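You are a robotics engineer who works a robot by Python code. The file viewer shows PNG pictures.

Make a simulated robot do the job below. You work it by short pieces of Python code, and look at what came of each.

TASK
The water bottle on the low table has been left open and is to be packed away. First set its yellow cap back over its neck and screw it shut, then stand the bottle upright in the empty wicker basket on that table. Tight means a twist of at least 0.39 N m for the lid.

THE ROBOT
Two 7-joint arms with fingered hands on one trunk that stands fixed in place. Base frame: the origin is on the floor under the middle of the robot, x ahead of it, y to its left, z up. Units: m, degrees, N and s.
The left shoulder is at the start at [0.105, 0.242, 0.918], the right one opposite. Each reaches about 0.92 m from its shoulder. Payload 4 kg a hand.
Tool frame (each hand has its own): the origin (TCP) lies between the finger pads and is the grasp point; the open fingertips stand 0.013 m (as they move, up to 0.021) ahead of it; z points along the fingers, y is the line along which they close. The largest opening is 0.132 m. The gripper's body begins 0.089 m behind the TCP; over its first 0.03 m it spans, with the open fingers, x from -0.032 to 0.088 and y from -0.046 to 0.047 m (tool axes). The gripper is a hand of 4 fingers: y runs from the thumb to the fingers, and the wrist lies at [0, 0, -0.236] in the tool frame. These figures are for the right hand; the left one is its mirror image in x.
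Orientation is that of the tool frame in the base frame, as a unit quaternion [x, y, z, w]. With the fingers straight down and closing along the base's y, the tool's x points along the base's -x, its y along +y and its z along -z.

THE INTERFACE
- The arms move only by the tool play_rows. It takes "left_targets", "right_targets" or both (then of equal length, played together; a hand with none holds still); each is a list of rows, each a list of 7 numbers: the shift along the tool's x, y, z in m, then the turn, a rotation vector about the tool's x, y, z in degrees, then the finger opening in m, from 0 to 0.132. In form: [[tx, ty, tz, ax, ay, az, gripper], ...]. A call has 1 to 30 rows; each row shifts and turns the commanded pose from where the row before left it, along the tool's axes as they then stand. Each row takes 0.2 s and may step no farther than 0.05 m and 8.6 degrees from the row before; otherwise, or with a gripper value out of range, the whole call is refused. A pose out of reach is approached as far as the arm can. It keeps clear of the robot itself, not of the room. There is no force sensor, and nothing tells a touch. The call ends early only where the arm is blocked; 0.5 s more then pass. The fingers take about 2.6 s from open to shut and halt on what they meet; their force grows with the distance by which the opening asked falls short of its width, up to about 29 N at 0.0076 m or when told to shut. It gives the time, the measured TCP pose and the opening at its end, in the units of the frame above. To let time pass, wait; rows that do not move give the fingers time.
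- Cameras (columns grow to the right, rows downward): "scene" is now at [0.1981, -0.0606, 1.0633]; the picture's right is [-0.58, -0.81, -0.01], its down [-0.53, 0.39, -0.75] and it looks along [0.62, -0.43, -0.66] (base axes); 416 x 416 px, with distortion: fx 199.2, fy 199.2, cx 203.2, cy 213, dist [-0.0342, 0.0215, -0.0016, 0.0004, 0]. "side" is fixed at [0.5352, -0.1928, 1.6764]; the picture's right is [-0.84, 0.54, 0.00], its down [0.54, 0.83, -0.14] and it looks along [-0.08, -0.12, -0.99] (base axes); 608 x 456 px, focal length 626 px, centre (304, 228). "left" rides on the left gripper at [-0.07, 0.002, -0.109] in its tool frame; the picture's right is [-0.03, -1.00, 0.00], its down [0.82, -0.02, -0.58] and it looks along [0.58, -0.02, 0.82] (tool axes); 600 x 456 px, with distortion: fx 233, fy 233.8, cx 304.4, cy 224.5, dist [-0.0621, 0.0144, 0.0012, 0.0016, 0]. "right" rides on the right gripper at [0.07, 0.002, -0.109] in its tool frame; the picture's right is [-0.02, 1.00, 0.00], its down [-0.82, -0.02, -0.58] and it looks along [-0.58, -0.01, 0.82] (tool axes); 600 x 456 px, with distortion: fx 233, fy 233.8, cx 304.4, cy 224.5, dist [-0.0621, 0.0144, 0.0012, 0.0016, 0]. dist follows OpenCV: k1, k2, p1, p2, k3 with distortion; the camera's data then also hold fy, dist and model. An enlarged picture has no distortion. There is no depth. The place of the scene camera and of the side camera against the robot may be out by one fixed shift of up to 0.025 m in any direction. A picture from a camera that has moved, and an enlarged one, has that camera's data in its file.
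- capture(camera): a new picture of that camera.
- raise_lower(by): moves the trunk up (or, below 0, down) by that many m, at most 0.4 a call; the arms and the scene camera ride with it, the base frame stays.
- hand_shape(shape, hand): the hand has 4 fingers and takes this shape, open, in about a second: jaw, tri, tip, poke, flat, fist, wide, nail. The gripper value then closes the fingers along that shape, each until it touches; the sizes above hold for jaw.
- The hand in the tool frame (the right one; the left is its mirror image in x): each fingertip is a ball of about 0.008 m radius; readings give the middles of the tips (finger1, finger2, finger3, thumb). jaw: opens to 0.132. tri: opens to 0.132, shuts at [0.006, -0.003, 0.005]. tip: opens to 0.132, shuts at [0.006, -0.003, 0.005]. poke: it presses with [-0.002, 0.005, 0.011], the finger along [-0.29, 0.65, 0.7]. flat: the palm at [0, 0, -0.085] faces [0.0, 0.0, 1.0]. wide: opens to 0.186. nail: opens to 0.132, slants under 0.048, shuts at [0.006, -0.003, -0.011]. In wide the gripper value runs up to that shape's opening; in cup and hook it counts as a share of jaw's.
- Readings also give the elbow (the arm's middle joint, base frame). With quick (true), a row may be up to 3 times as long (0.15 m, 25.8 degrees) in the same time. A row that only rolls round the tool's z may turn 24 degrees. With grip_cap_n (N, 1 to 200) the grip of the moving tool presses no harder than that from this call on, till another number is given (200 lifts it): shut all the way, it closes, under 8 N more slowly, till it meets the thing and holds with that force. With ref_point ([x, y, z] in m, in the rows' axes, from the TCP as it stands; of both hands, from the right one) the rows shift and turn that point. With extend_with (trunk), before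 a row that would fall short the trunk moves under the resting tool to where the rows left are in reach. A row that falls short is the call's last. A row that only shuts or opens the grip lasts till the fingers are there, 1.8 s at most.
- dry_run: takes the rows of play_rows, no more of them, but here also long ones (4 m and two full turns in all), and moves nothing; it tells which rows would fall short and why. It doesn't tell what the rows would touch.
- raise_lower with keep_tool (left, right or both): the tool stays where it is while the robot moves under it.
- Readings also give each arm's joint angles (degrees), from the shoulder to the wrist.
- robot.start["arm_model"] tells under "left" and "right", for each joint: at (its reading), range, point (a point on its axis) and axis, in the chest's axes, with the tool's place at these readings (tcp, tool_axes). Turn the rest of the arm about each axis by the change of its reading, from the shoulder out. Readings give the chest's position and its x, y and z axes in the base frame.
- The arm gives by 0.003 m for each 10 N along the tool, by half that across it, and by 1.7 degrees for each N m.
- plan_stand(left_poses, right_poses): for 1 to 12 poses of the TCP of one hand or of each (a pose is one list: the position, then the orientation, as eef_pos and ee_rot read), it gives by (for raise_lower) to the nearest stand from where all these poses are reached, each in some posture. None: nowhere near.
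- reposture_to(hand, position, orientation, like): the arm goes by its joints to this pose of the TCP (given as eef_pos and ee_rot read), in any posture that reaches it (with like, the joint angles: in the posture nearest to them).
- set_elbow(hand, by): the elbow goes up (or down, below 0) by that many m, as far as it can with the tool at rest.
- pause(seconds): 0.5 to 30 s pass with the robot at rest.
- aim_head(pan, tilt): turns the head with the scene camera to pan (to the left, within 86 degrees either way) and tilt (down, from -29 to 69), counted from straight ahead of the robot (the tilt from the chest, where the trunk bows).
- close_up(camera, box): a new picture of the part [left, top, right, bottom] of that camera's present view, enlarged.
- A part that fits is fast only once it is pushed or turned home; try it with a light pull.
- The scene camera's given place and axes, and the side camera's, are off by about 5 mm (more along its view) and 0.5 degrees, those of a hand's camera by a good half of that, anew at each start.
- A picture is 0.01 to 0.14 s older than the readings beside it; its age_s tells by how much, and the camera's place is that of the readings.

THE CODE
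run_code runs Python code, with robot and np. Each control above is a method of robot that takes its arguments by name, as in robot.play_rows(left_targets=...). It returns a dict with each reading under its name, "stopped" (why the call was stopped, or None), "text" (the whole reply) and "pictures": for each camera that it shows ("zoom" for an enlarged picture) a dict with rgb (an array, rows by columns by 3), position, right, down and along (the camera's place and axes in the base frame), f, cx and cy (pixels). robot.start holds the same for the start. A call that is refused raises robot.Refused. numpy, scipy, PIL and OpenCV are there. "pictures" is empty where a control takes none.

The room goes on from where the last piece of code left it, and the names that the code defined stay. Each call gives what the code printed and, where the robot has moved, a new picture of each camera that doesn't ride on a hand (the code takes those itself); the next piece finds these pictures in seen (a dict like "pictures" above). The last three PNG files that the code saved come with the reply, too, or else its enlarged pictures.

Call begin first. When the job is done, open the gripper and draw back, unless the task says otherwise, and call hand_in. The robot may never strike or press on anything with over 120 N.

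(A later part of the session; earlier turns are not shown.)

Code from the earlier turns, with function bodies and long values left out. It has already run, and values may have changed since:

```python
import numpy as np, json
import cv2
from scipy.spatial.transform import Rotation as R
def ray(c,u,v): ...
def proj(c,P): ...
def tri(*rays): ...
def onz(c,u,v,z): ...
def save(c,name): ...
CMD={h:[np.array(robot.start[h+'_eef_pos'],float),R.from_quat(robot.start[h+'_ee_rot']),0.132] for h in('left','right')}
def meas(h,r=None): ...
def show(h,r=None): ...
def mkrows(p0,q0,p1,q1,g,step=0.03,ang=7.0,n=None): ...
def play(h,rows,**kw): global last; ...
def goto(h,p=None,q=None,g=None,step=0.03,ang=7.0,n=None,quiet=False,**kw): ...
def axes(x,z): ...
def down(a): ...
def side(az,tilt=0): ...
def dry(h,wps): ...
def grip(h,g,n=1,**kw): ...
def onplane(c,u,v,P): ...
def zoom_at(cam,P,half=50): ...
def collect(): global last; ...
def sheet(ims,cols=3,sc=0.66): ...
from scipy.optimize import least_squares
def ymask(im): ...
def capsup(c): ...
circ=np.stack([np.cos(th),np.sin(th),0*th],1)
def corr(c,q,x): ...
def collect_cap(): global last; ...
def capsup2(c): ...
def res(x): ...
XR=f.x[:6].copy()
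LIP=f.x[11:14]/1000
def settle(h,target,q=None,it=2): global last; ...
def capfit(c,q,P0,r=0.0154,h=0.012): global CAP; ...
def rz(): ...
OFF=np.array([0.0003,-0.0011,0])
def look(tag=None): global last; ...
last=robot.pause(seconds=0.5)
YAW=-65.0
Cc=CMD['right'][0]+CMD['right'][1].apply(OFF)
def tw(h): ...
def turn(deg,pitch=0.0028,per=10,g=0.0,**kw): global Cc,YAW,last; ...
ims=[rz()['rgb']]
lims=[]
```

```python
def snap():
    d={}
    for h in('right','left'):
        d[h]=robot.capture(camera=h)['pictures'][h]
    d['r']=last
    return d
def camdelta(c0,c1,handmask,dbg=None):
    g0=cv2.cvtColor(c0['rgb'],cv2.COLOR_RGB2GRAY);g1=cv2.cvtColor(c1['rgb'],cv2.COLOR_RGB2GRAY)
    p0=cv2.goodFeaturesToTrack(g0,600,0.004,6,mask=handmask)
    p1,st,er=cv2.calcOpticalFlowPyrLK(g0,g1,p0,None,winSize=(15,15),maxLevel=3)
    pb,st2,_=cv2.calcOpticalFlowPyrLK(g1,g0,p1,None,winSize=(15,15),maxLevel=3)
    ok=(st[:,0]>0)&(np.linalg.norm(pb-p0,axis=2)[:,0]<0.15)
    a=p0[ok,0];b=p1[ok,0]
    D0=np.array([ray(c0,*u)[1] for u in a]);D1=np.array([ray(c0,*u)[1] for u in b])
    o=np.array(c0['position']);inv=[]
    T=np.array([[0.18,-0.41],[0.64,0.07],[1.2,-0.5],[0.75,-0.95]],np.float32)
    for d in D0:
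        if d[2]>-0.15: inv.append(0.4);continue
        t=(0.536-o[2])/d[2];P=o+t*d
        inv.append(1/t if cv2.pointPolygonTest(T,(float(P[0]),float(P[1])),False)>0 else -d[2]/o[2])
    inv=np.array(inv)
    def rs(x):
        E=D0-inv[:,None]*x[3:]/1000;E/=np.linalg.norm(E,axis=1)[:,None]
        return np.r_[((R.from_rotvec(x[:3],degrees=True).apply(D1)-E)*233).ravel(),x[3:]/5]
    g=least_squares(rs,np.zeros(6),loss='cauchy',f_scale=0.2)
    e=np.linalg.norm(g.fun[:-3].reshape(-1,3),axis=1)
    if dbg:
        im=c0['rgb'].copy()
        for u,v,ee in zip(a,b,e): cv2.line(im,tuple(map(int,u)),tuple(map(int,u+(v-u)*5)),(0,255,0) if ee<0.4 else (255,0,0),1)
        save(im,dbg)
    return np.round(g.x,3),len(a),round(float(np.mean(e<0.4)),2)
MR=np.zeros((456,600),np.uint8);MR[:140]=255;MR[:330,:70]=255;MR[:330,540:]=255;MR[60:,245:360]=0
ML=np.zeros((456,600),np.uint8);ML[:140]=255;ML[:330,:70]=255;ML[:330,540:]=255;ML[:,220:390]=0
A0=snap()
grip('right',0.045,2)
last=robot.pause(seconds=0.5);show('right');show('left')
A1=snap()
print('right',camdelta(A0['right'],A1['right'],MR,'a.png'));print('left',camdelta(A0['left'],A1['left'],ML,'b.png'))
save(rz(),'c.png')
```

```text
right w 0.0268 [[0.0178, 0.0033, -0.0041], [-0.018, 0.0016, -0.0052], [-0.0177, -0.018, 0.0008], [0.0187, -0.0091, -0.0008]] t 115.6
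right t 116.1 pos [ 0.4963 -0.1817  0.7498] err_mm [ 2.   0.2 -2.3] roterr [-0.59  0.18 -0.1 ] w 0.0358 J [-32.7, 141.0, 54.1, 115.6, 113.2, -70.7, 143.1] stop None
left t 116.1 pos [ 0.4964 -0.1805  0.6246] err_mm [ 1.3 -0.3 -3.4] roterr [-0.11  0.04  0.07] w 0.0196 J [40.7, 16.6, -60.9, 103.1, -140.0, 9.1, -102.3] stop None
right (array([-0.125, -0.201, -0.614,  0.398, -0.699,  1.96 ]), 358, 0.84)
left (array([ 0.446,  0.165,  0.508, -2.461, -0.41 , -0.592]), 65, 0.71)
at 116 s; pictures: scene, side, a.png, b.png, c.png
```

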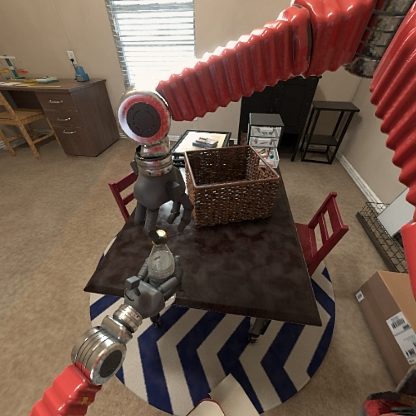

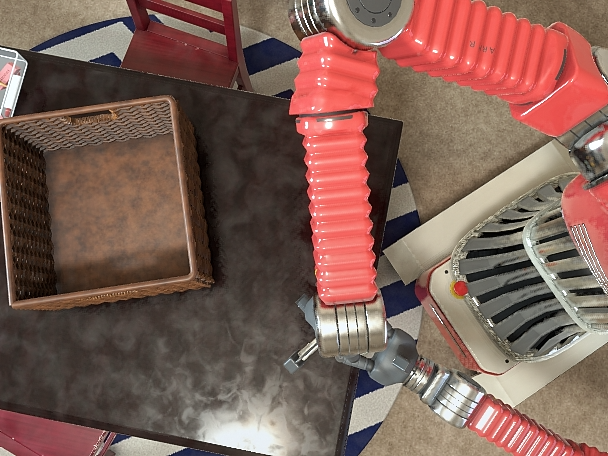

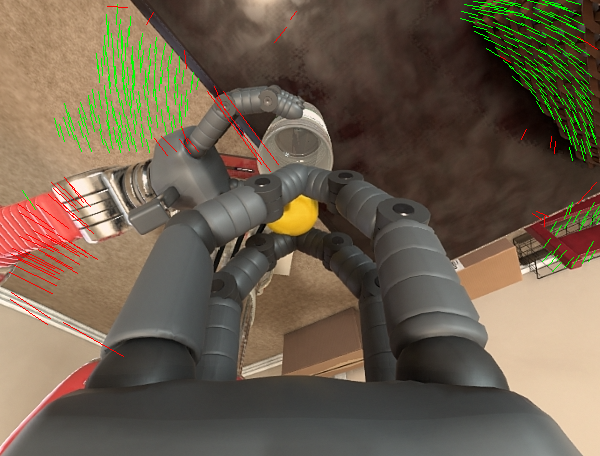

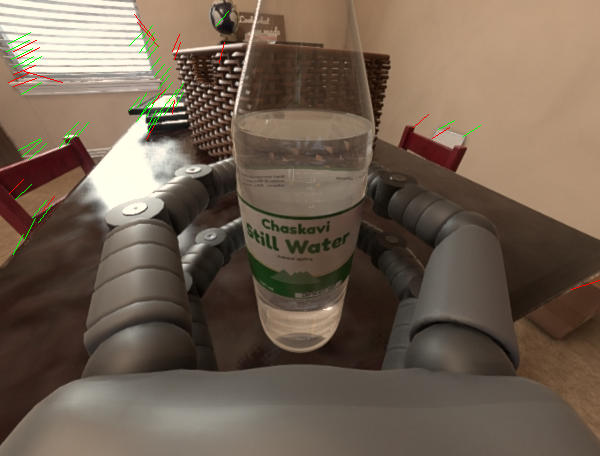

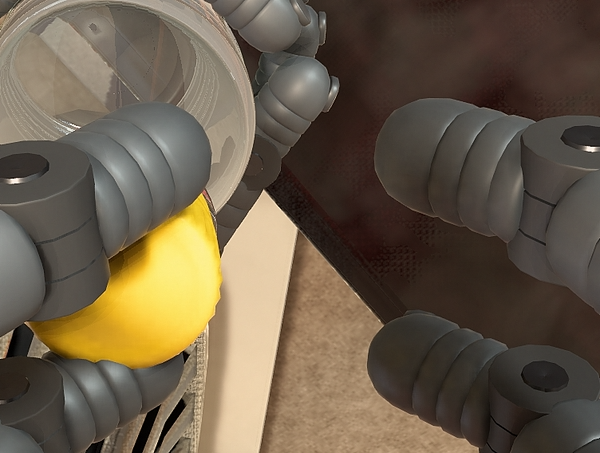

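```python
print(last['text'])
save(np.hstack([A1['left']['rgb'],A1['right']['rgb']]),'a.png')
s1=robot.close_up(camera='scene',box=[115,190,225,300])['pictures']['zoom']
s2=robot.close_up(camera='side',box=[270,280,420,393])['pictures']['zoom']
save(s1,'b.png');save(s2,'c.png')
```

```text
clock: 116.1
left_eef_pos: [0.4964, -0.1805, 0.6246]
left_ee_rot: [0.38, 0.597, -0.379, 0.597]
left_gripper_width: 0.0196
left_shape: jaw
left_fingertips: [[-0.0178, 0.0067, -0.0008], [0.018, 0.0033, -0.0014], [0.0177, -0.0083, 0.0013], [-0.0185, -0.0106, 0.0009]]
left_joint angles: [40.7, 16.6, -60.9, 103.1, -140.0, 9.1, -102.3]
left_elbow: [0.2458, 0.3201, 0.6001]
right_eef_pos: [0.4963, -0.1817, 0.7498]
right_ee_rot: [0.996, 0.088, 0.002, 0.005]
right_gripper_width: 0.0358
right_shape: jaw
right_fingertips: [[0.0175, 0.0226, 0.0042], [-0.0178, 0.0225, 0.0036], [-0.0176, -0.0282, 0.0051], [0.0189, -0.0185, 0.0023]]
right_joint angles: [-32.7, 141.0, 54.1, 115.6, 113.2, -70.7, 143.1]
right_elbow: [0.3499, -0.4474, 1.0814]
trunk travel left (down, up): [-0.15, 0.605]
chest position: [0.0716, 0.0, 0.9243]
chest axes: [[0.9477, -0.0001, -0.3192], [0.0, 1.0, -0.0004], [0.3192, 0.0004, 0.9477]]
head pan, tilt: [-35.5, 41.8]
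at 116 s; pictures: a.png, b.png, c.png
```

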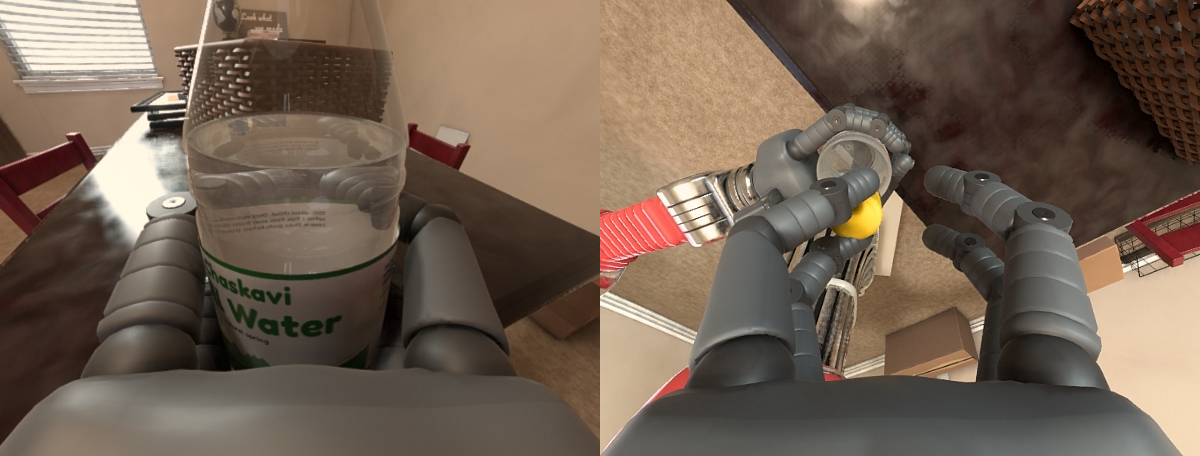

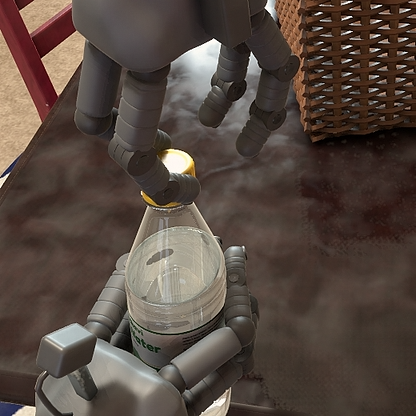

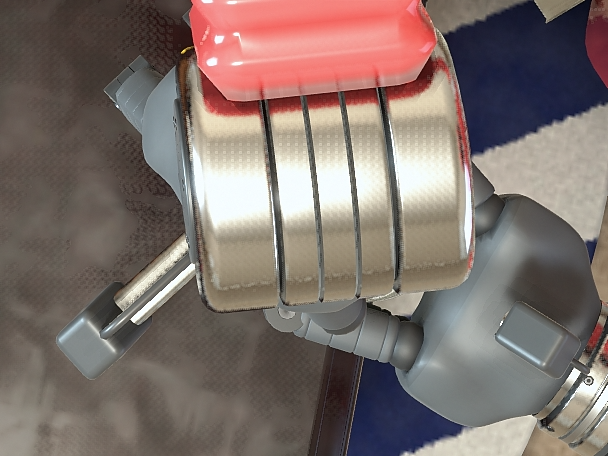

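```python
c=rz();p,q=meas('right');cc=corr(c,q,XR)
cl=A1['left']
prof=[(0.0,0.0),(0.004,0.030),(0.012,0.033),(0.10,0.033),(0.128,0.032),(0.190,0.0135),(0.198,0.0165),(0.203,0.0155),(0.214,0.0155)]
def body_res(x,cam,pts):
    a=np.array([x[0],x[1],0.63]);u=np.array([x[2],x[3],1.]);u/=np.linalg.norm(u);out=[]
    for (uu,vv,r) in pts:
        o,d=ray(cam,uu,vv);n=np.cross(d,u);out.append((abs((o-a)@n)/np.linalg.norm(n)-r)*1000)
    return out
# reference: the same silhouette points when the bottle stood upright
print(np.round(body_res([0.4957,-0.1806,0,0],A0['left'],[(233,150,.032),(372,150,.032),(246,250,.033),(355,250,.033)]),1))
pts=[(188,150,.032),(407,150,.032),(204,270,.033),(393,270,.033),(228,355,.033),(374,350,.033)]
capxy=onz(cc,123,280,0.749);print('cap',capxy)
def rs(x):
    return np.r_[body_res(x,cl,pts),(x[0]+x[2]*(0.749-0.63)-capxy[0])*1000,(x[1]+x[3]*(0.749-0.63)-capxy[1])*1000]
g=least_squares(rs,[0.481,-0.149,0,0]);print(g.x,np.round(g.fun,1),'tilt',np.degrees(np.arctan(g.x[2:])),'base',g.x[:2]-g.x[2:]*0.094)
E=[onz(corr(A1['right'],q,XR),u,v,0.536) for u,v in[(130,10),(225,100),(320,215)]];print(E)
save(robot.close_up(camera='left',box=[150,0,450,380])['pictures']['zoom'],'a.png');save(c,'b.png')
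```

```text
[ 2.4 -2.4  2.4 -2.4]
cap [ 0.4897 -0.158   0.749 ]
[ 0.4786 -0.1396  0.0951 -0.1539] [-0.3 -0.7  0.9  0.6 -0.5 -0.1  0.2  0.1] tilt [ 5.4336 -8.7482] base [ 0.4697 -0.1252]
[array([0.5885, 0.0154, 0.536 ]), array([ 0.5133, -0.0842,  0.536 ]), array([ 0.3631, -0.2341,  0.536 ])]
at 116 s; pictures: a.png, b.png
```

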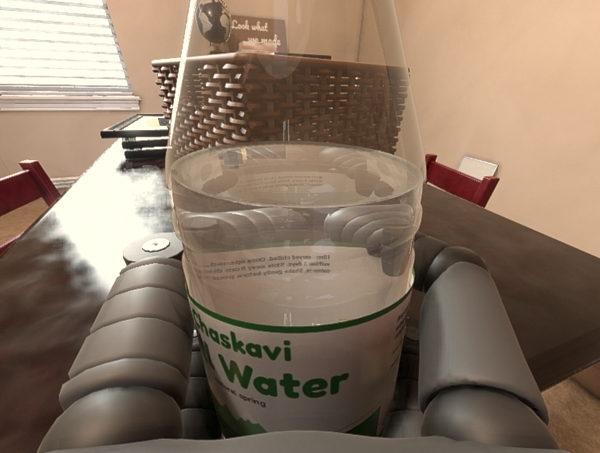

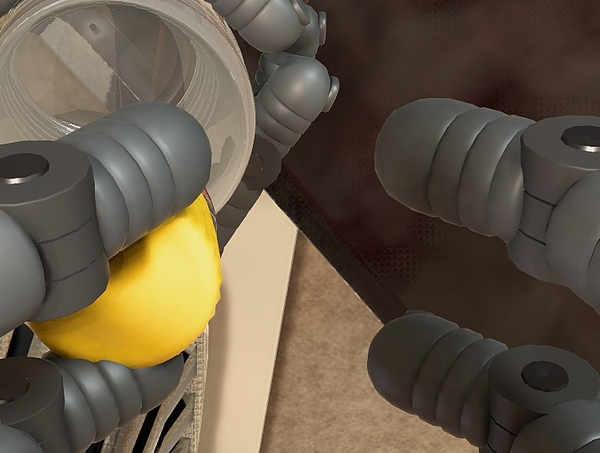

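```python
def both(pl,pr,n,ql=None,qr=None,gl=None,gr=None,**kw):
    global last
    T={}
    for h,p,q,g in(('left',pl,ql,gl),('right',pr,qr,gr)):
        p0,q0_,g0=CMD[h];T[h]=[np.array(p,float),q0_ if q is None else q,g0 if g is None else g]
    r=robot.play_rows(**{h+'_targets':mkrows(CMD[h][0],CMD[h][1],*T[h],n=n) for h in T},**kw);last=r
    if r['stopped']:
        print('STOPPED',r['text'])
        for h in T: CMD[h]=[*meas(h),T[h][2]]
    else: CMD.update(T)
    show('left');show('right')
both(CMD['left'][0]+[0.023,-0.039,0.004],CMD['right'][0]+[0.010,-0.022,0.002],12)
last=robot.pause(seconds=0.5)
A2=snap();print(last['left_fingertips'],last['right_fingertips'])
save(np.hstack([A2['left']['rgb'],A2['right']['rgb']]),'a.png')
save(robot.close_up(camera='scene',box=[115,190,225,300])['pictures']['zoom'],'b.png');save(rz(),'c.png')
```

```text
left t 118.9 pos [ 0.5222 -0.2186  0.631 ] err_mm [ 4.1  0.6 -1. ] roterr [-0.07 -0.7  -0.04] w 0.0164 J [44.9, 10.4, -62.1, 95.4, -139.1, 7.9, -102.6] stop None
right t 118.9 pos [ 0.5063 -0.2041  0.7532] err_mm [ 2.  -0.2 -0.9] roterr [-0.12  0.1   0.02] w 0.0427 J [-32.2, 138.4, 52.8, 113.9, 113.2, -71.8, 139.1] stop None
[[-0.0183, 0.0046, 0.0015], [0.018, 0.0009, -0.0043], [0.0176, -0.0093, 0.002], [-0.0175, -0.0081, 0.0]] [[0.0179, 0.0291, 0.0051], [-0.0178, 0.0291, 0.0051], [-0.0187, -0.0329, 0.006], [0.0197, -0.0245, 0.0036]]
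at 119 s; pictures: scene, side, a.png, b.png, c.png
```

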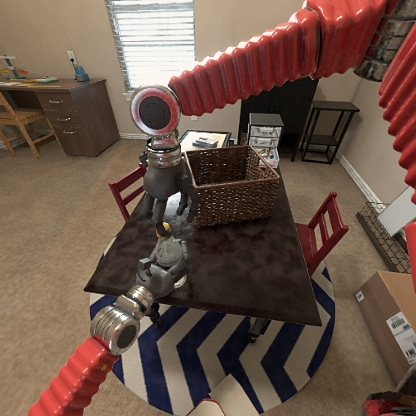

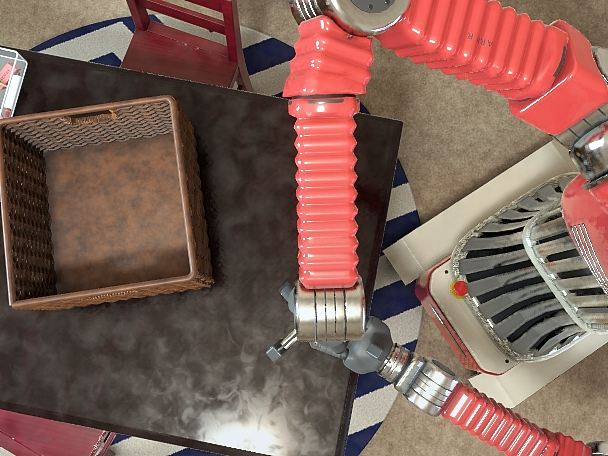

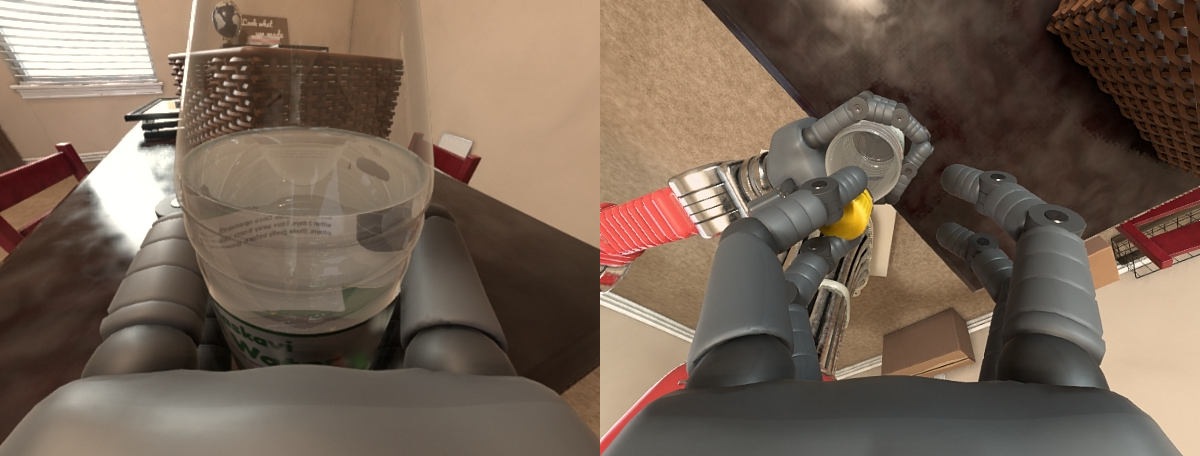

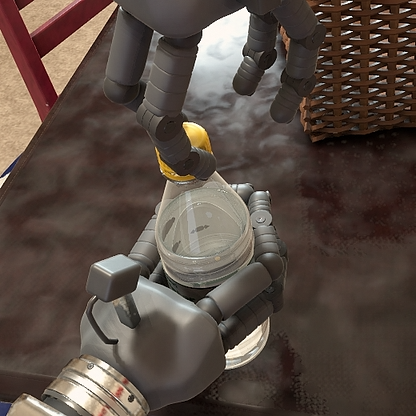

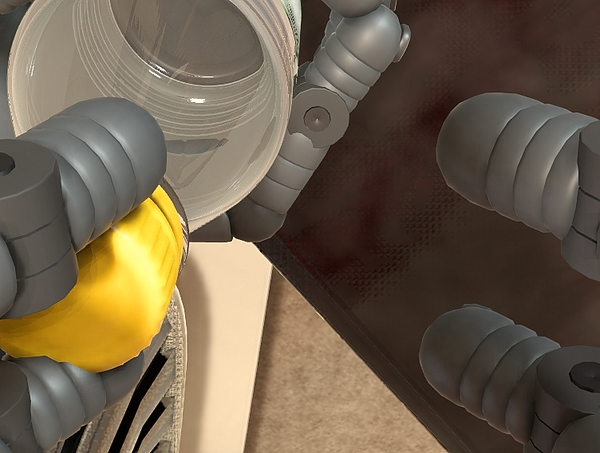

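```python
c=rz();p,q=meas('right');cc=corr(c,q,XR)
cl=dict(A2['left']);cl['position']=cl['position']+0.0024*np.array([-0.906,-0.423,0])
pts=[(176,170,.032),(434,170,.032),(191,260,.033),(414,260,.033),(215,335,.033),(391,325,.033)]
capxy=onz(cc,75,285,0.749);print('cap',capxy)
g=least_squares(rs,[0.481,-0.149,0,0]);print(g.x,np.round(g.fun,1),'tilt',np.degrees(np.arctan(g.x[2:])),'base',g.x[:2]-g.x[2:]*0.094)
def bottle_pts(x):
    P=[]
    for hh,r in prof[1:]:
        z=0.536+hh;P.append(np.array([x[0]+x[2]*(z-.63),x[1]+x[3]*(z-.63),z])+r*circ)
    return P
def overlay(c,Ps,col=(0,255,0)):
    im=np.ascontiguousarray(c['rgb']).copy()
    for P in Ps: cv2.polylines(im,[np.round(proj(c,P)).astype(np.int32)],True,col,1)
    return im
big=corr(robot.close_up(camera='right',box=[180,80,380,260])['pictures']['zoom'],q,XR)
save(overlay(big,bottle_pts(g.x)),'a.png')
sz=robot.close_up(camera='scene',box=[115,190,225,300])['pictures']['zoom']
sz2=dict(sz);sz2['position']=sz['position']+np.array([0.001,-0.012,-0.003])
save(overlay(sz2,bottle_pts(g.x)),'b.png')
```

```text
cap [ 0.497  -0.1738  0.749 ]
[ 0.4963 -0.1725  0.0075 -0.0153] [-1.3 -1.3  0.1  0.   0.6  0.7  0.2 -0.5] tilt [ 0.428  -0.8764] base [ 0.4956 -0.1711]
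at 119 s; pictures: a.png, b.png
```

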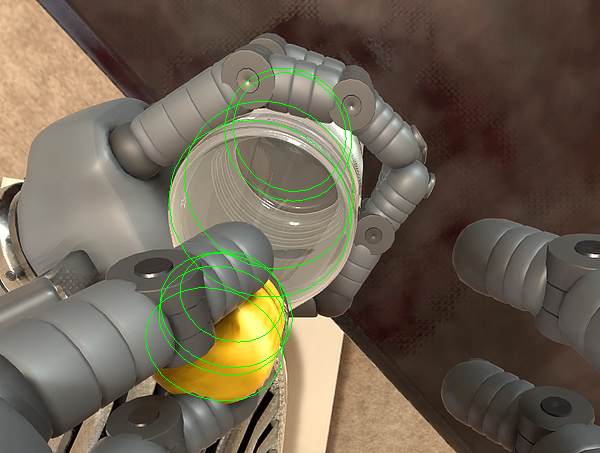

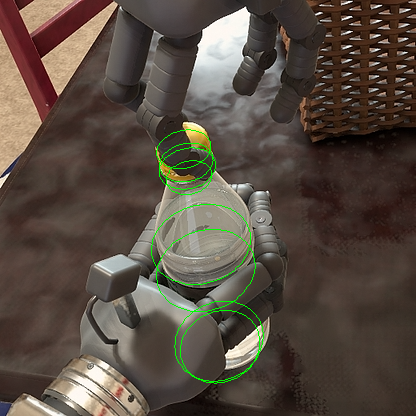

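```python
goto('right',CMD['right'][0]+[0,0,0.012],step=0.002)
last=robot.pause(seconds=0.5);show('left');show('right')
A3=snap();print(last['left_fingertips'],last['right_fingertips'])
save(np.hstack([A3['left']['rgb'],A3['right']['rgb']]),'a.png')
save(robot.close_up(camera='scene',box=[115,190,225,300])['pictures']['zoom'],'b.png')
```

```text
right t 121.1 pos [ 0.5052 -0.2062  0.7608] err_mm [ 0.9 -2.3 -5.3] roterr [-1.05  0.14  0.02] w 0.0424 J [-31.3, 138.8, 52.9, 113.8, 113.7, -72.7, 139.2] stop None
left t 121.6 pos [ 0.52   -0.2197  0.636 ] err_mm [ 1.9 -0.5  4. ] roterr [-0.07  0.11  0.02] w 0.0159 J [44.5, 10.0, -60.9, 96.4, -139.8, 10.4, -102.3] stop None
right t 121.6 pos [ 0.5053 -0.2062  0.7609] err_mm [ 1.  -2.3 -5.2] roterr [-1.15  0.01  0.13] w 0.0424 J [-31.3, 138.8, 52.9, 113.8, 113.7, -72.8, 139.2] stop None
[[-0.0183, 0.0046, 0.0015], [0.018, 0.0009, -0.0043], [0.0176, -0.0093, 0.002], [-0.0175, -0.0081, 0.0]] [[0.0179, 0.0291, 0.0051], [-0.0178, 0.0291, 0.0051], [-0.0185, -0.0343, 0.0062], [0.0204, -0.0254, 0.0043]]
at 122 s; pictures: scene, side, a.png, b.png
```

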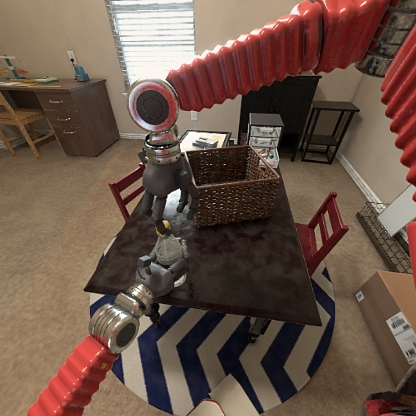

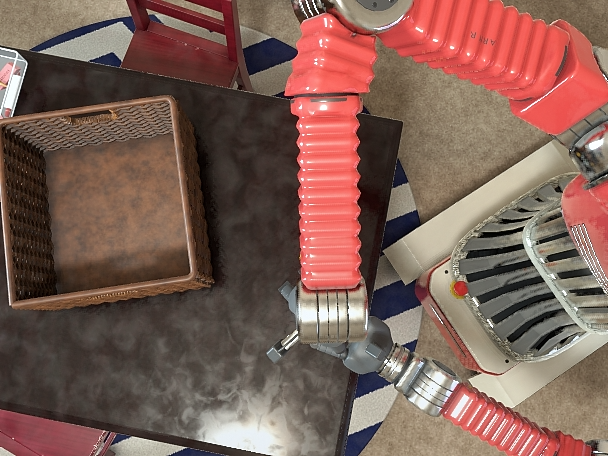

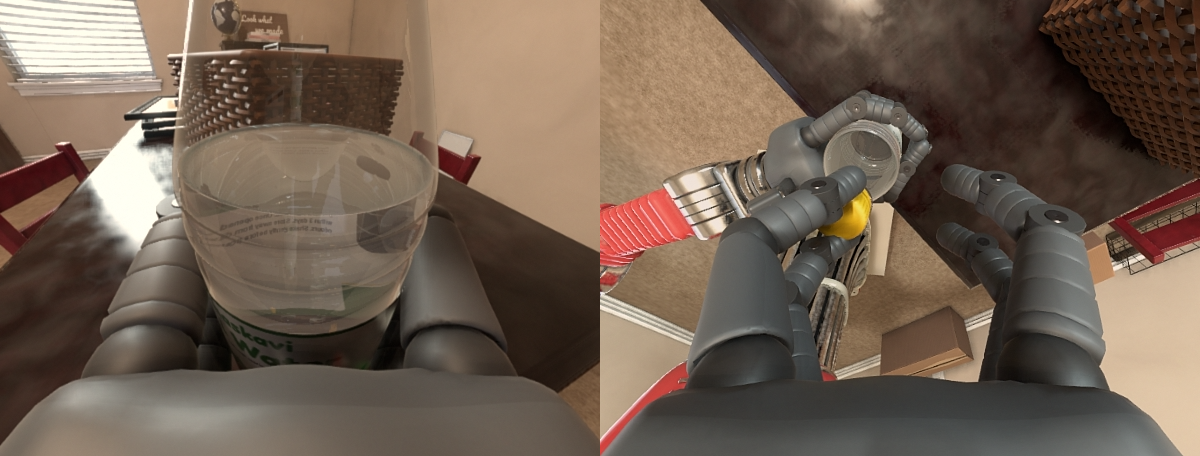

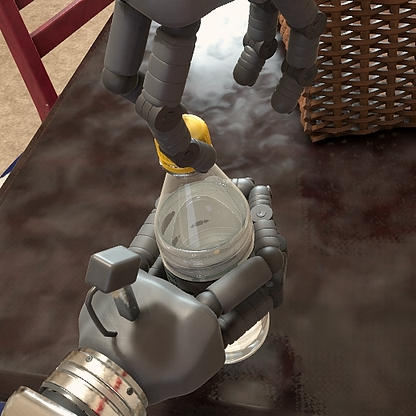

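```python
for i in range(4):
    goto('right',CMD['right'][0]+[0,0,0.004],step=0.002,quiet=True)
    show('right');show('left');print(last['right_fingertips'])
    e=meas('right')[0][2]-CMD['right'][0][2]
    if e>-0.0025 or e<-0.012: break
A3=snap()
save(np.hstack([A3['left']['rgb'],A3['right']['rgb']]),'a.png')
save(robot.close_up(camera='scene',box=[115,190,225,300])['pictures']['zoom'],'b.png')
```

```text
right t 122.5 pos [ 0.5056 -0.2068  0.7636] err_mm [ 1.3 -2.9 -6.5] roterr [-1.15  0.01  0.02] w 0.0421 J [-30.8, 138.8, 52.9, 113.8, 114.0, -73.1, 139.2] stop None
left t 122.5 pos [ 0.5205 -0.221   0.6381] err_mm [ 2.4 -1.8  6.1] roterr [-0.03  0.18 -0.02] w 0.0158 J [44.5, 9.9, -60.7, 96.6, -139.9, 10.9, -102.3] stop None
[[0.0179, 0.0291, 0.0051], [-0.0178, 0.0291, 0.0051], [-0.0185, -0.0343, 0.0062], [0.0204, -0.0254, 0.0043]]
right t 123.5 pos [ 0.5058 -0.2055  0.767 ] err_mm [ 1.5 -1.6 -7.1] roterr [-1.28  0.12  0.02] w 0.042 J [-30.5, 139.1, 53.1, 113.5, 114.5, -73.6, 138.9] stop None
left t 123.5 pos [ 0.5206 -0.2211  0.6385] err_mm [ 2.5 -1.9  6.5] roterr [ 0.11  0.45 -0.19] w 0.0159 J [44.5, 9.8, -60.6, 96.7, -139.9, 11.2, -102.2] stop None
[[0.0179, 0.0291, 0.0051], [-0.0178, 0.0291, 0.0051], [-0.0185, -0.0343, 0.0062], [0.0204, -0.0254, 0.0043]]
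right t 125.1 pos [ 0.5056 -0.2057  0.7767] err_mm [ 1.3 -1.8 -1.4] roterr [-1.28  0.12  0.02] w 0.042 J [-29.6, 139.0, 53.4, 113.3, 115.3, -74.3, 138.6] stop None
left t 125.1 pos [ 0.5204 -0.2212  0.6383] err_mm [ 2.3 -2.   6.3] roterr [-0.    0.43 -0.08] w 0.0159 J [44.5, 9.8, -60.6, 96.7, -139.9, 11.2, -102.2] stop None
[[0.0179, 0.0291, 0.0051], [-0.0178, 0.0291, 0.0051], [-0.0172, -0.0335, 0.0063], [0.0204, -0.0254, 0.0043]]
at 125 s; pictures: scene, side, a.png, b.png
```

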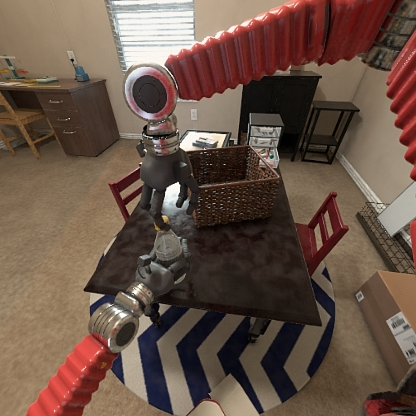

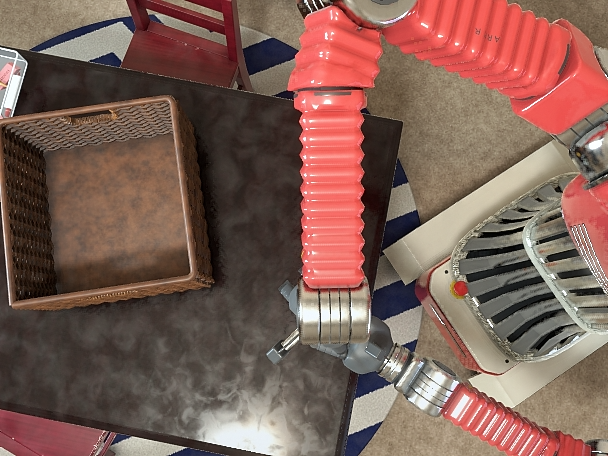

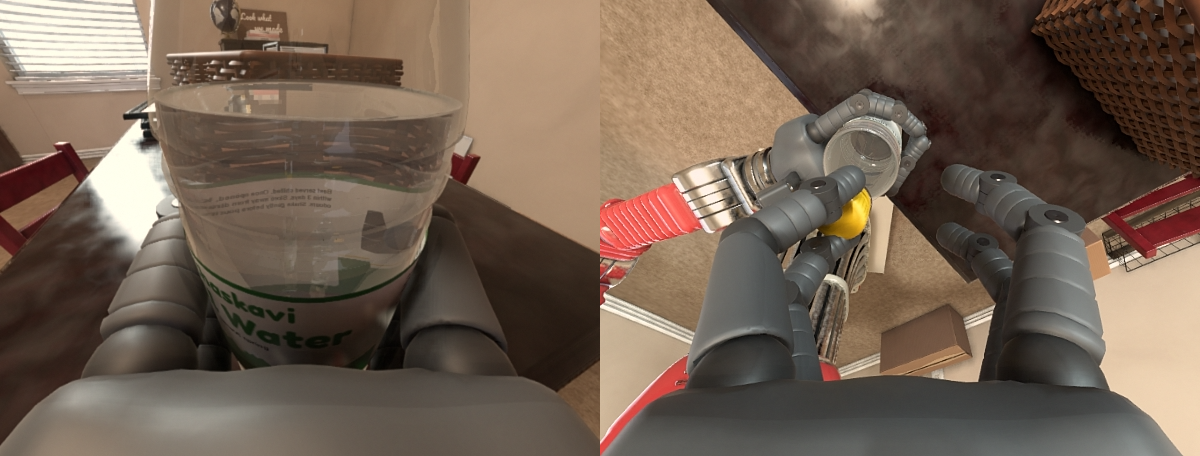

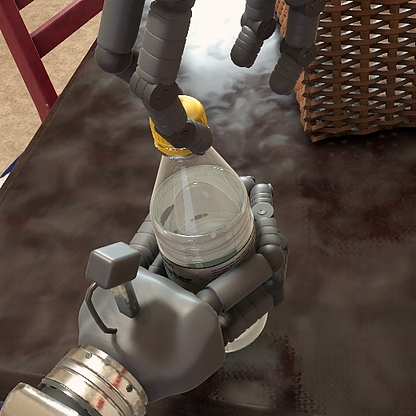

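```python
grip('left',0.0,3,grip_cap_n=29)
OFF=np.array([0.001,-0.031,0]);Cc=CMD['right'][0]+CMD['right'][1].apply(OFF)
for i in range(3):
    turn(8,pitch=-0.002*360/8,per=4,g=0.045)
    print(last['right_fingertips']);show('left')
    if last['right_fingertips'][3][0]-last['right_fingertips'][2][0]<0.0362 and abs(CMD['right'][1].inv().__mul__(meas('right')[1]).as_rotvec(degrees=True)[0])<0.4: break
show('right')
A3=snap()
save(np.hstack([A3['left']['rgb'],A3['right']['rgb']]),'a.png')
save(robot.close_up(camera='scene',box=[115,190,225,300])['pictures']['zoom'],'b.png')
```

```text
left w 0.0131 [[-0.0176, 0.0024, 0.0013], [0.0179, -0.0002, -0.0034], [0.0176, -0.0093, 0.002], [-0.0181, -0.0073, 0.003]] t 126.0
yaw -358  lagR 0.29  twistL 0.07  poserr [ 1.1 -2.  -1.6] z 0.7785 w 0.0421 0.0124 J7 147.1
[[0.0179, 0.0291, 0.0051], [-0.0178, 0.0291, 0.0051], [-0.0178, -0.0304, 0.0071], [0.0199, -0.0267, 0.0051]]
left t 127.4 pos [ 0.5212 -0.2202  0.6385] err_mm [ 3.1 -1.   6.5] roterr [-0.07  0.25 -0.06] w 0.0124 J [44.7, 10.0, -61.1, 96.2, -139.5, 10.5, -102.2] stop None
yaw -366  lagR -0.07  twistL -0.18  poserr [-0.1 -1.6 -1.6] z 0.7805 w 0.0434 0.0127 J7 155.4
[[0.0179, 0.0291, 0.0051], [-0.0178, 0.0291, 0.0051], [-0.0185, -0.0305, 0.0066], [0.0192, -0.0304, 0.005]]
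left t 128.6 pos [ 0.5215 -0.2214  0.6401] err_mm [ 3.4 -2.2  8.1] roterr [ 0.18  0.36 -0.04] w 0.0127 J [44.9, 10.0, -61.0, 96.4, -139.4, 10.9, -102.0] stop None
yaw -374  lagR 0.22  twistL -0.29  poserr [ 0.7 -0.6 -3.6] z 0.7805 w 0.0438 0.0121 J7 163.1
[[0.0179, 0.0291, 0.0051], [-0.0178, 0.0291, 0.0051], [-0.0183, -0.0294, 0.0069], [0.0196, -0.0324, 0.0051]]
left t 130.0 pos [ 0.521  -0.2202  0.6412] err_mm [ 2.9 -1.   9.2] roterr [ 0.29  0.43 -0.37] w 0.0121 J [45.0, 10.1, -61.1, 96.4, -139.2, 11.0, -101.9] stop None
right t 130.0 pos [ 0.4922 -0.2037  0.7805] err_mm [ 0.7 -0.6 -3.6] roterr [-1.19  0.61 -0.22] w 0.0438 J [-27.3, 139.4, 51.2, 115.4, 116.6, -72.9, 163.1] stop None
at 130 s; pictures: scene, side, a.png, b.png
```

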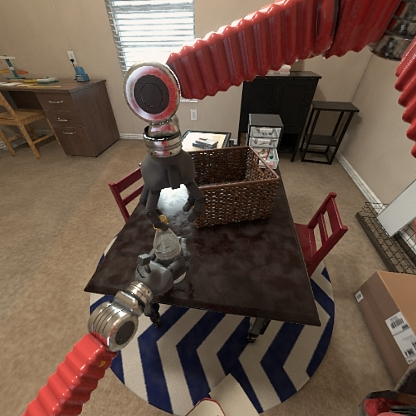

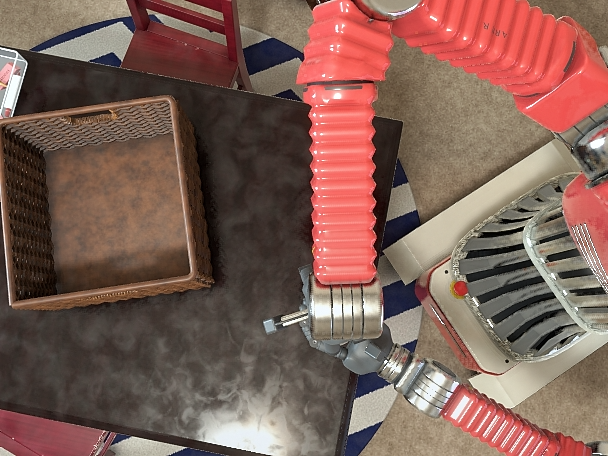

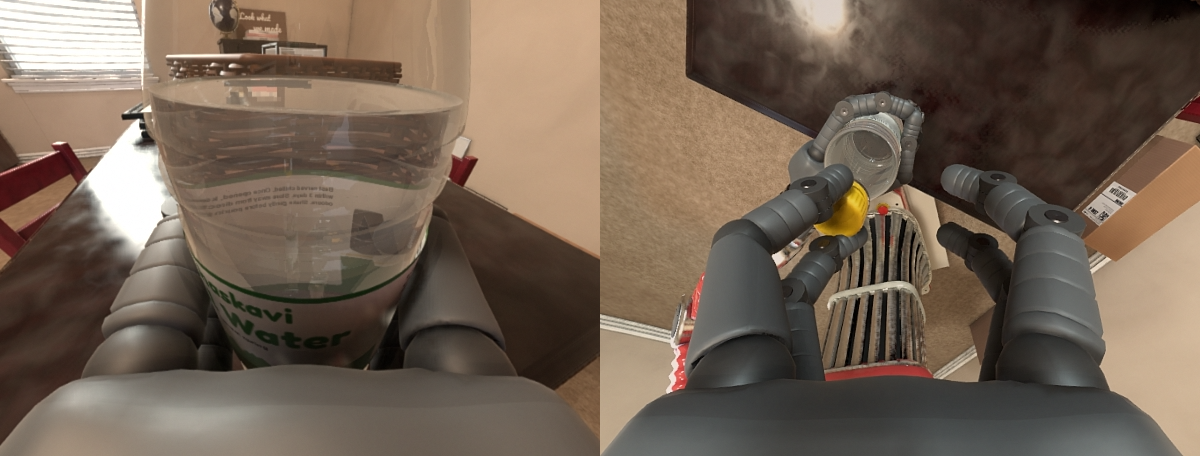

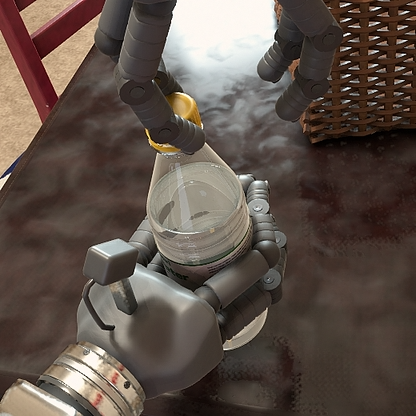

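```python
goto('right',CMD['right'][0]+[0,0,-0.008],step=0.002);last=robot.pause(seconds=0.5);show('left');show('right');print(last['right_fingertips'])
a=robot.close_up(camera='scene',box=[130,185,200,255])['pictures']['zoom']
b=robot.close_up(camera='right',box=[180,150,300,270])['pictures']['zoom']
p,q=meas('right');bc=corr(b,q,XR)
save(a,'a.png');save(b,'b.png')
```

```text
right t 131.3 pos [ 0.493  -0.2024  0.776 ] err_mm [ 1.5  0.7 -0.1] roterr [-1.    0.35 -0.11] w 0.0437 J [-27.7, 139.4, 50.9, 115.7, 116.2, -72.0, 163.3] stop None
left t 131.8 pos [ 0.5198 -0.2206  0.6383] err_mm [ 1.7 -1.4  6.3] roterr [ 0.15  0.3  -0.29] w 0.012 J [44.9, 10.2, -61.5, 95.8, -139.1, 9.9, -102.1] stop None
right t 131.8 pos [ 0.4929 -0.2025  0.7759] err_mm [ 1.4  0.6 -0.2] roterr [-0.88  0.34 -0.11] w 0.0437 J [-27.7, 139.3, 50.9, 115.7, 116.2, -72.0, 163.3] stop None
[[0.0179, 0.0291, 0.0051], [-0.0178, 0.0291, 0.0051], [-0.0183, -0.0279, 0.0061], [0.0194, -0.0309, 0.0054]]
at 132 s; pictures: scene, side, a.png, b.png
```

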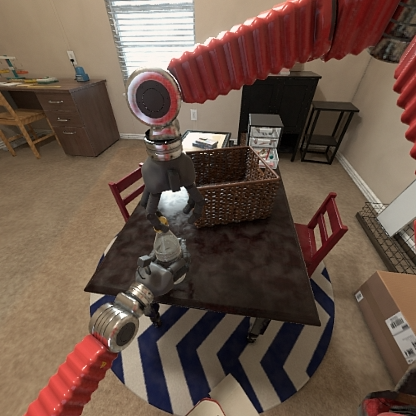

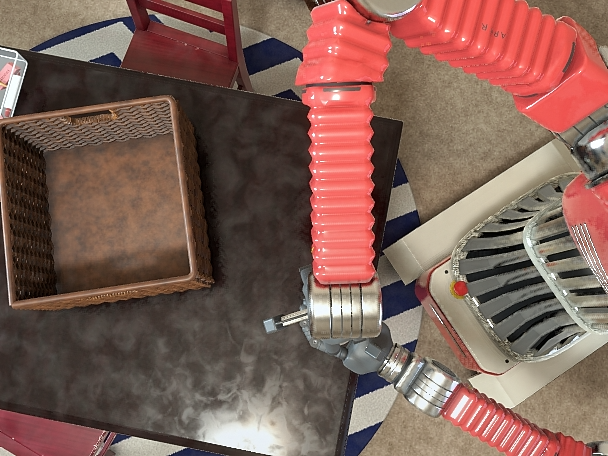

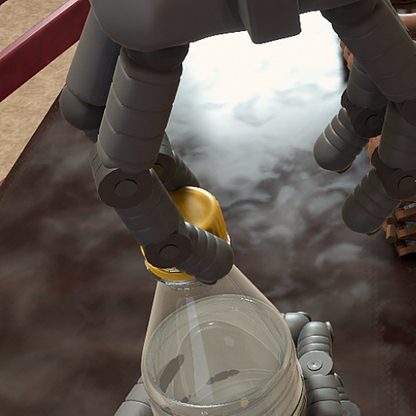

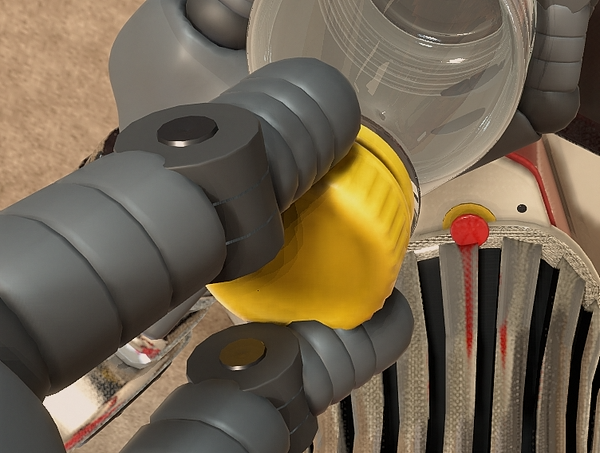

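```python
def pivot(h,piv,rv,n):
    p,q,g=CMD[h];P=p+q.apply(piv);rows=[]
    for i in range(n):
        q1=q*R.from_rotvec(np.array(rv)/n,degrees=True);p1=P-q1.apply(piv)
        rows+=mkrows(p,q,p1,q1,g,n=1);p,q=p1,q1
    return play(h,rows)
for i in range(5):
    pivot('right',[-0.018,-0.034,0.003],[0,4,0],2)
    show('right');show('left');t=last['right_fingertips'];print(t)
    e=(CMD['right'][1].inv()*meas('right')[1]).as_rotvec(degrees=True)
    if (abs(e[0])<0.35 and t[3][0]-t[2][0]<0.037) or last['stopped']: break
A3=snap()
save(np.hstack([A3['left']['rgb'],A3['right']['rgb']]),'a.png')
save(robot.close_up(camera='scene',box=[115,190,225,300])['pictures']['zoom'],'b.png')
save(robot.close_up(camera='right',box=[180,150,300,270])['pictures']['zoom'],'c.png')
```

```text
right t 132.5 pos [ 0.4918 -0.2046  0.7751] err_mm [ 0.6 -1.6 -2.2] roterr [-0.89  0.04 -0.12] w 0.0437 J [-26.2, 139.2, 50.2, 118.6, 112.9, -70.2, 166.3] stop None
left t 132.5 pos [ 0.5202 -0.2207  0.6384] err_mm [ 2.1 -1.5  6.4] roterr [ 0.18  0.14 -0.09] w 0.012 J [45.0, 10.2, -61.6, 95.7, -139.1, 9.7, -102.1] stop None
[[0.0179, 0.0291, 0.0051], [-0.0178, 0.0291, 0.0051], [-0.0183, -0.0279, 0.0061], [0.0194, -0.0309, 0.0054]]
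right t 133.4 pos [ 0.491  -0.2041  0.7769] err_mm [ 0.1 -1.2 -1.7] roterr [-0.73 -0.05 -0.46] w 0.0441 J [-24.4, 139.0, 49.4, 121.9, 108.9, -68.3, 169.8] stop None
left t 133.4 pos [ 0.5203 -0.2207  0.6387] err_mm [ 2.2 -1.5  6.7] roterr [ 0.18  0.36 -0.04] w 0.012 J [45.0, 10.2, -61.6, 95.8, -139.2, 9.9, -102.2] stop None
[[0.0179, 0.0291, 0.0051], [-0.0178, 0.0291, 0.0051], [-0.0183, -0.0279, 0.0061], [0.0196, -0.0312, 0.006]]
right t 134.3 pos [ 0.4912 -0.2028  0.7782] err_mm [ 0.7  0.  -1.6] roterr [-0.86 -0.21 -0.11] w 0.0441 J [-15.8, 145.4, 38.8, 124.8, 110.1, -58.0, 171.0] stop None
left t 134.3 pos [ 0.5203 -0.2208  0.6386] err_mm [ 2.2 -1.6  6.6] roterr [ 0.04  0.36 -0.04] w 0.012 J [45.2, 10.3, -61.9, 95.5, -139.0, 9.5, -102.1] stop None
[[0.0179, 0.0291, 0.0051], [-0.0178, 0.0291, 0.0051], [-0.0183, -0.0279, 0.0061], [0.0196, -0.0312, 0.006]]
right t 135.2 pos [ 0.4904 -0.2049  0.7787] err_mm [ 0.4 -2.2 -2.2] roterr [-0.6  -2.38 -0.32] w 0.0441 J [-12.6, 147.4, 35.7, 126.2, 110.1, -54.5, 171.5] stop None
left t 135.2 pos [ 0.5219 -0.2206  0.6393] err_mm [ 3.8 -1.4  7.3] roterr [-0.    0.43 -0.08] w 0.012 J [44.9, 10.1, -61.3, 95.9, -139.3, 10.4, -102.1] stop None
[[0.0179, 0.0291, 0.0051], [-0.0178, 0.0291, 0.0051], [-0.0183, -0.0279, 0.0061], [0.0204, -0.0321, 0.006]]
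right t 136.1 pos [ 0.4925 -0.2069  0.7804] err_mm [ 3.1 -4.3 -1.7] roterr [-0.6  -5.56 -1.04] w 0.0441 J [-12.1, 147.8, 34.9, 126.6, 109.3, -53.6, 171.4] stop None
left t 136.1 pos [ 0.5223 -0.221   0.6398] err_mm [ 4.2 -1.8  7.8] roterr [0.11 0.63 0.08] w 0.012 J [45.0, 10.0, -61.4, 95.7, -139.3, 10.4, -102.1] stop None
[[0.0179, 0.0291, 0.0051], [-0.0178, 0.0291, 0.0051], [-0.0183, -0.0279, 0.0061], [0.0204, -0.0321, 0.006]]
at 136 s; pictures: scene, side, a.png, b.png, c.png
```

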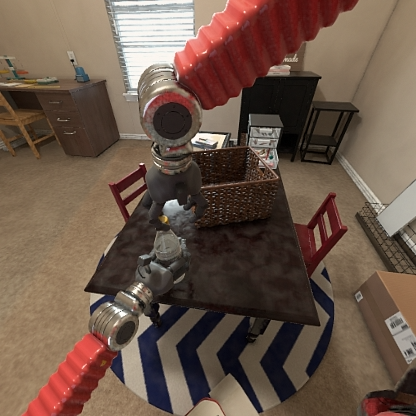

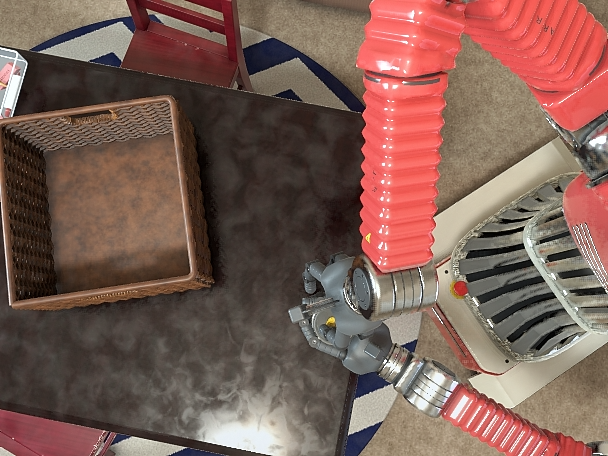

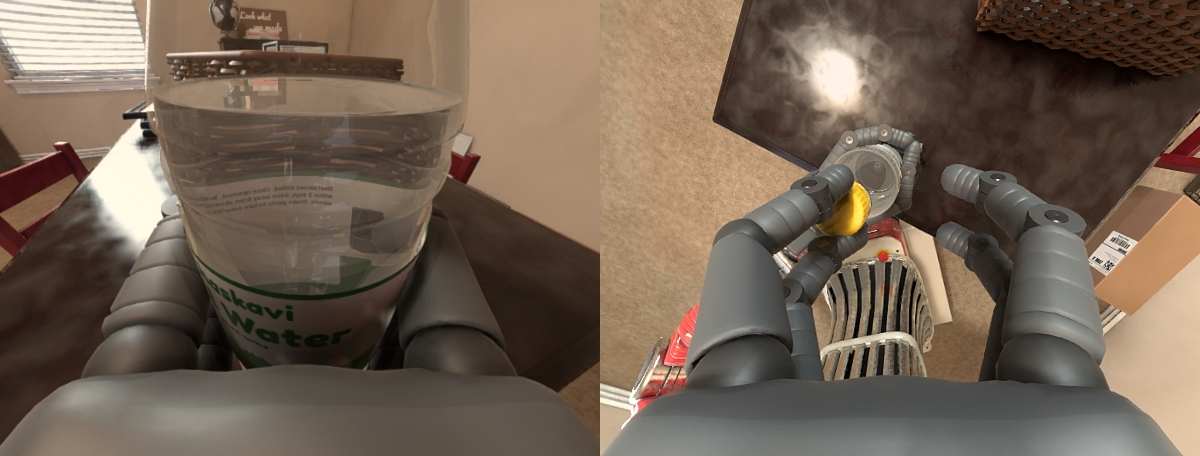

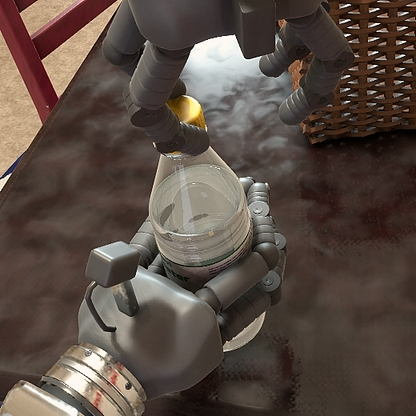

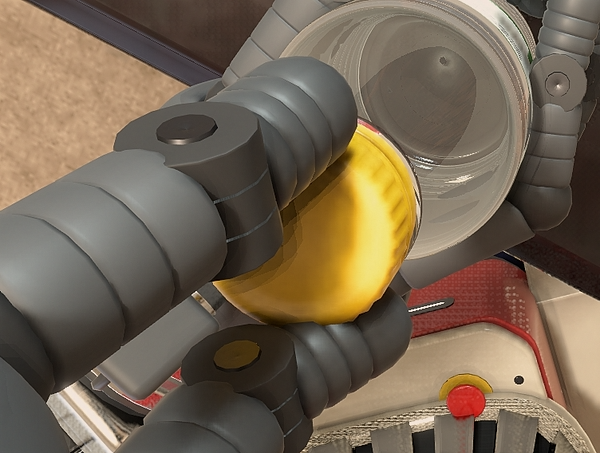

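```python
pivot('right',[-0.018,-0.034,0.003],[0,-6,0],2);show('right')
for i in range(6):
    pivot('right',[0.019,-0.034,0.003],[0,-4,0],2)
    show('right');show('left');t=last['right_fingertips'];print(t)
    e=(CMD['right'][1].inv()*meas('right')[1]).as_rotvec(degrees=True)
    if (abs(e[0])<0.35 and t[3][0]-t[2][0]<0.037) or last['stopped']: break
A3=snap()
save(np.hstack([A3['left']['rgb'],A3['right']['rgb']]),'a.png')
save(robot.close_up(camera='scene',box=[115,190,225,300])['pictures']['zoom'],'b.png')
save(robot.close_up(camera='right',box=[180,150,300,270])['pictures']['zoom'],'c.png')
```

```text
right t 137.1 pos [ 0.4938 -0.206   0.7804] err_mm [ 3.6 -3.2  0.1] roterr [-0.16 -4.95 -1.  ] w 0.0443 J [-15.9, 144.4, 38.6, 122.4, 114.1, -59.0, 165.4] stop None
right t 138.0 pos [ 0.4942 -0.2058  0.7813] err_mm [ 4.  -3.  -0.4] roterr [-0.13 -5.01 -0.79] w 0.0442 J [-19.4, 142.6, 42.1, 119.1, 117.1, -63.7, 162.4] stop None
left t 138.0 pos [ 0.5211 -0.2215  0.6405] err_mm [ 3.  -2.3  8.5] roterr [ 0.04  0.55 -0.35] w 0.0121 J [44.8, 10.0, -61.0, 96.4, -139.4, 11.1, -101.9] stop None
[[0.0179, 0.0291, 0.0051], [-0.0178, 0.0291, 0.0051], [-0.0178, -0.0295, 0.0068], [0.0199, -0.0324, 0.0047]]
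right t 138.9 pos [ 0.4932 -0.2063  0.7827] err_mm [ 3.  -3.5 -0.3] roterr [ 0.09 -4.74 -1.03] w 0.032 J [-21.1, 142.5, 43.0, 116.0, 121.0, -66.1, 158.7] stop None
left t 138.9 pos [ 0.5205 -0.2216  0.6414] err_mm [ 2.4 -2.4  9.4] roterr [-0.    0.84 -0.34] w 0.0121 J [44.6, 9.8, -60.8, 96.5, -139.6, 11.5, -102.0] stop None
[[0.0175, 0.0211, 0.005], [-0.0182, 0.019, 0.005], [-0.0179, -0.0251, 0.0062], [0.0198, -0.0281, 0.0065]]
right t 139.7 pos [ 0.4935 -0.2063  0.7823] err_mm [ 3.2 -3.5 -2.1] roterr [ 0.11 -5.01 -0.79] w 0.0292 J [-22.9, 142.5, 43.8, 112.5, 125.0, -69.1, 155.0] stop None
left t 139.7 pos [ 0.5203 -0.2203  0.6405] err_mm [ 2.2 -1.1  8.5] roterr [ 0.22  0.93 -0.21] w 0.0121 J [44.5, 9.6, -60.5, 96.7, -139.9, 12.0, -102.0] stop None
[[0.0182, 0.019, 0.0051], [-0.0177, 0.0168, 0.0043], [-0.018, -0.0258, 0.0066], [0.021, -0.0261, 0.0068]]
right t 140.6 pos [ 0.4931 -0.2065  0.7851] err_mm [ 2.6 -3.7 -0.6] roterr [-0.   -5.4  -0.99] w 0.0428 J [-24.7, 142.9, 44.6, 109.0, 128.9, -72.5, 151.7] stop None
left t 140.6 pos [ 0.5212 -0.2207  0.6395] err_mm [ 3.1 -1.5  7.5] roterr [-0.07  0.39 -0.15] w 0.0116 J [44.8, 10.1, -61.2, 96.1, -139.3, 10.5, -102.1] stop None
[[0.0175, 0.0297, 0.0051], [-0.0182, 0.0278, 0.0046], [-0.0185, -0.0302, 0.0059], [0.0209, -0.0278, 0.0041]]
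right t 142.2 pos [ 0.4937 -0.2075  0.7875] err_mm [ 2.9 -4.6  0.5] roterr [ 0.28 -5.49 -0.85] w 0.0456 J [-27.7, 142.1, 47.1, 105.5, 131.0, -76.6, 149.8] stop None
left t 142.2 pos [ 0.5211 -0.2213  0.631 ] err_mm [ 3.  -2.1 -1. ] roterr [ 0.11 -0.23  0.24] w 0.0115 J [45.1, 10.5, -62.5, 94.9, -139.0, 7.8, -102.6] stop None
[[0.0177, 0.0297, 0.0043], [-0.0184, 0.03, 0.0049], [-0.018, -0.0297, 0.0051], [0.0182, -0.0312, 0.0047]]
at 142 s; pictures: scene, side, a.png, b.png, c.png
```

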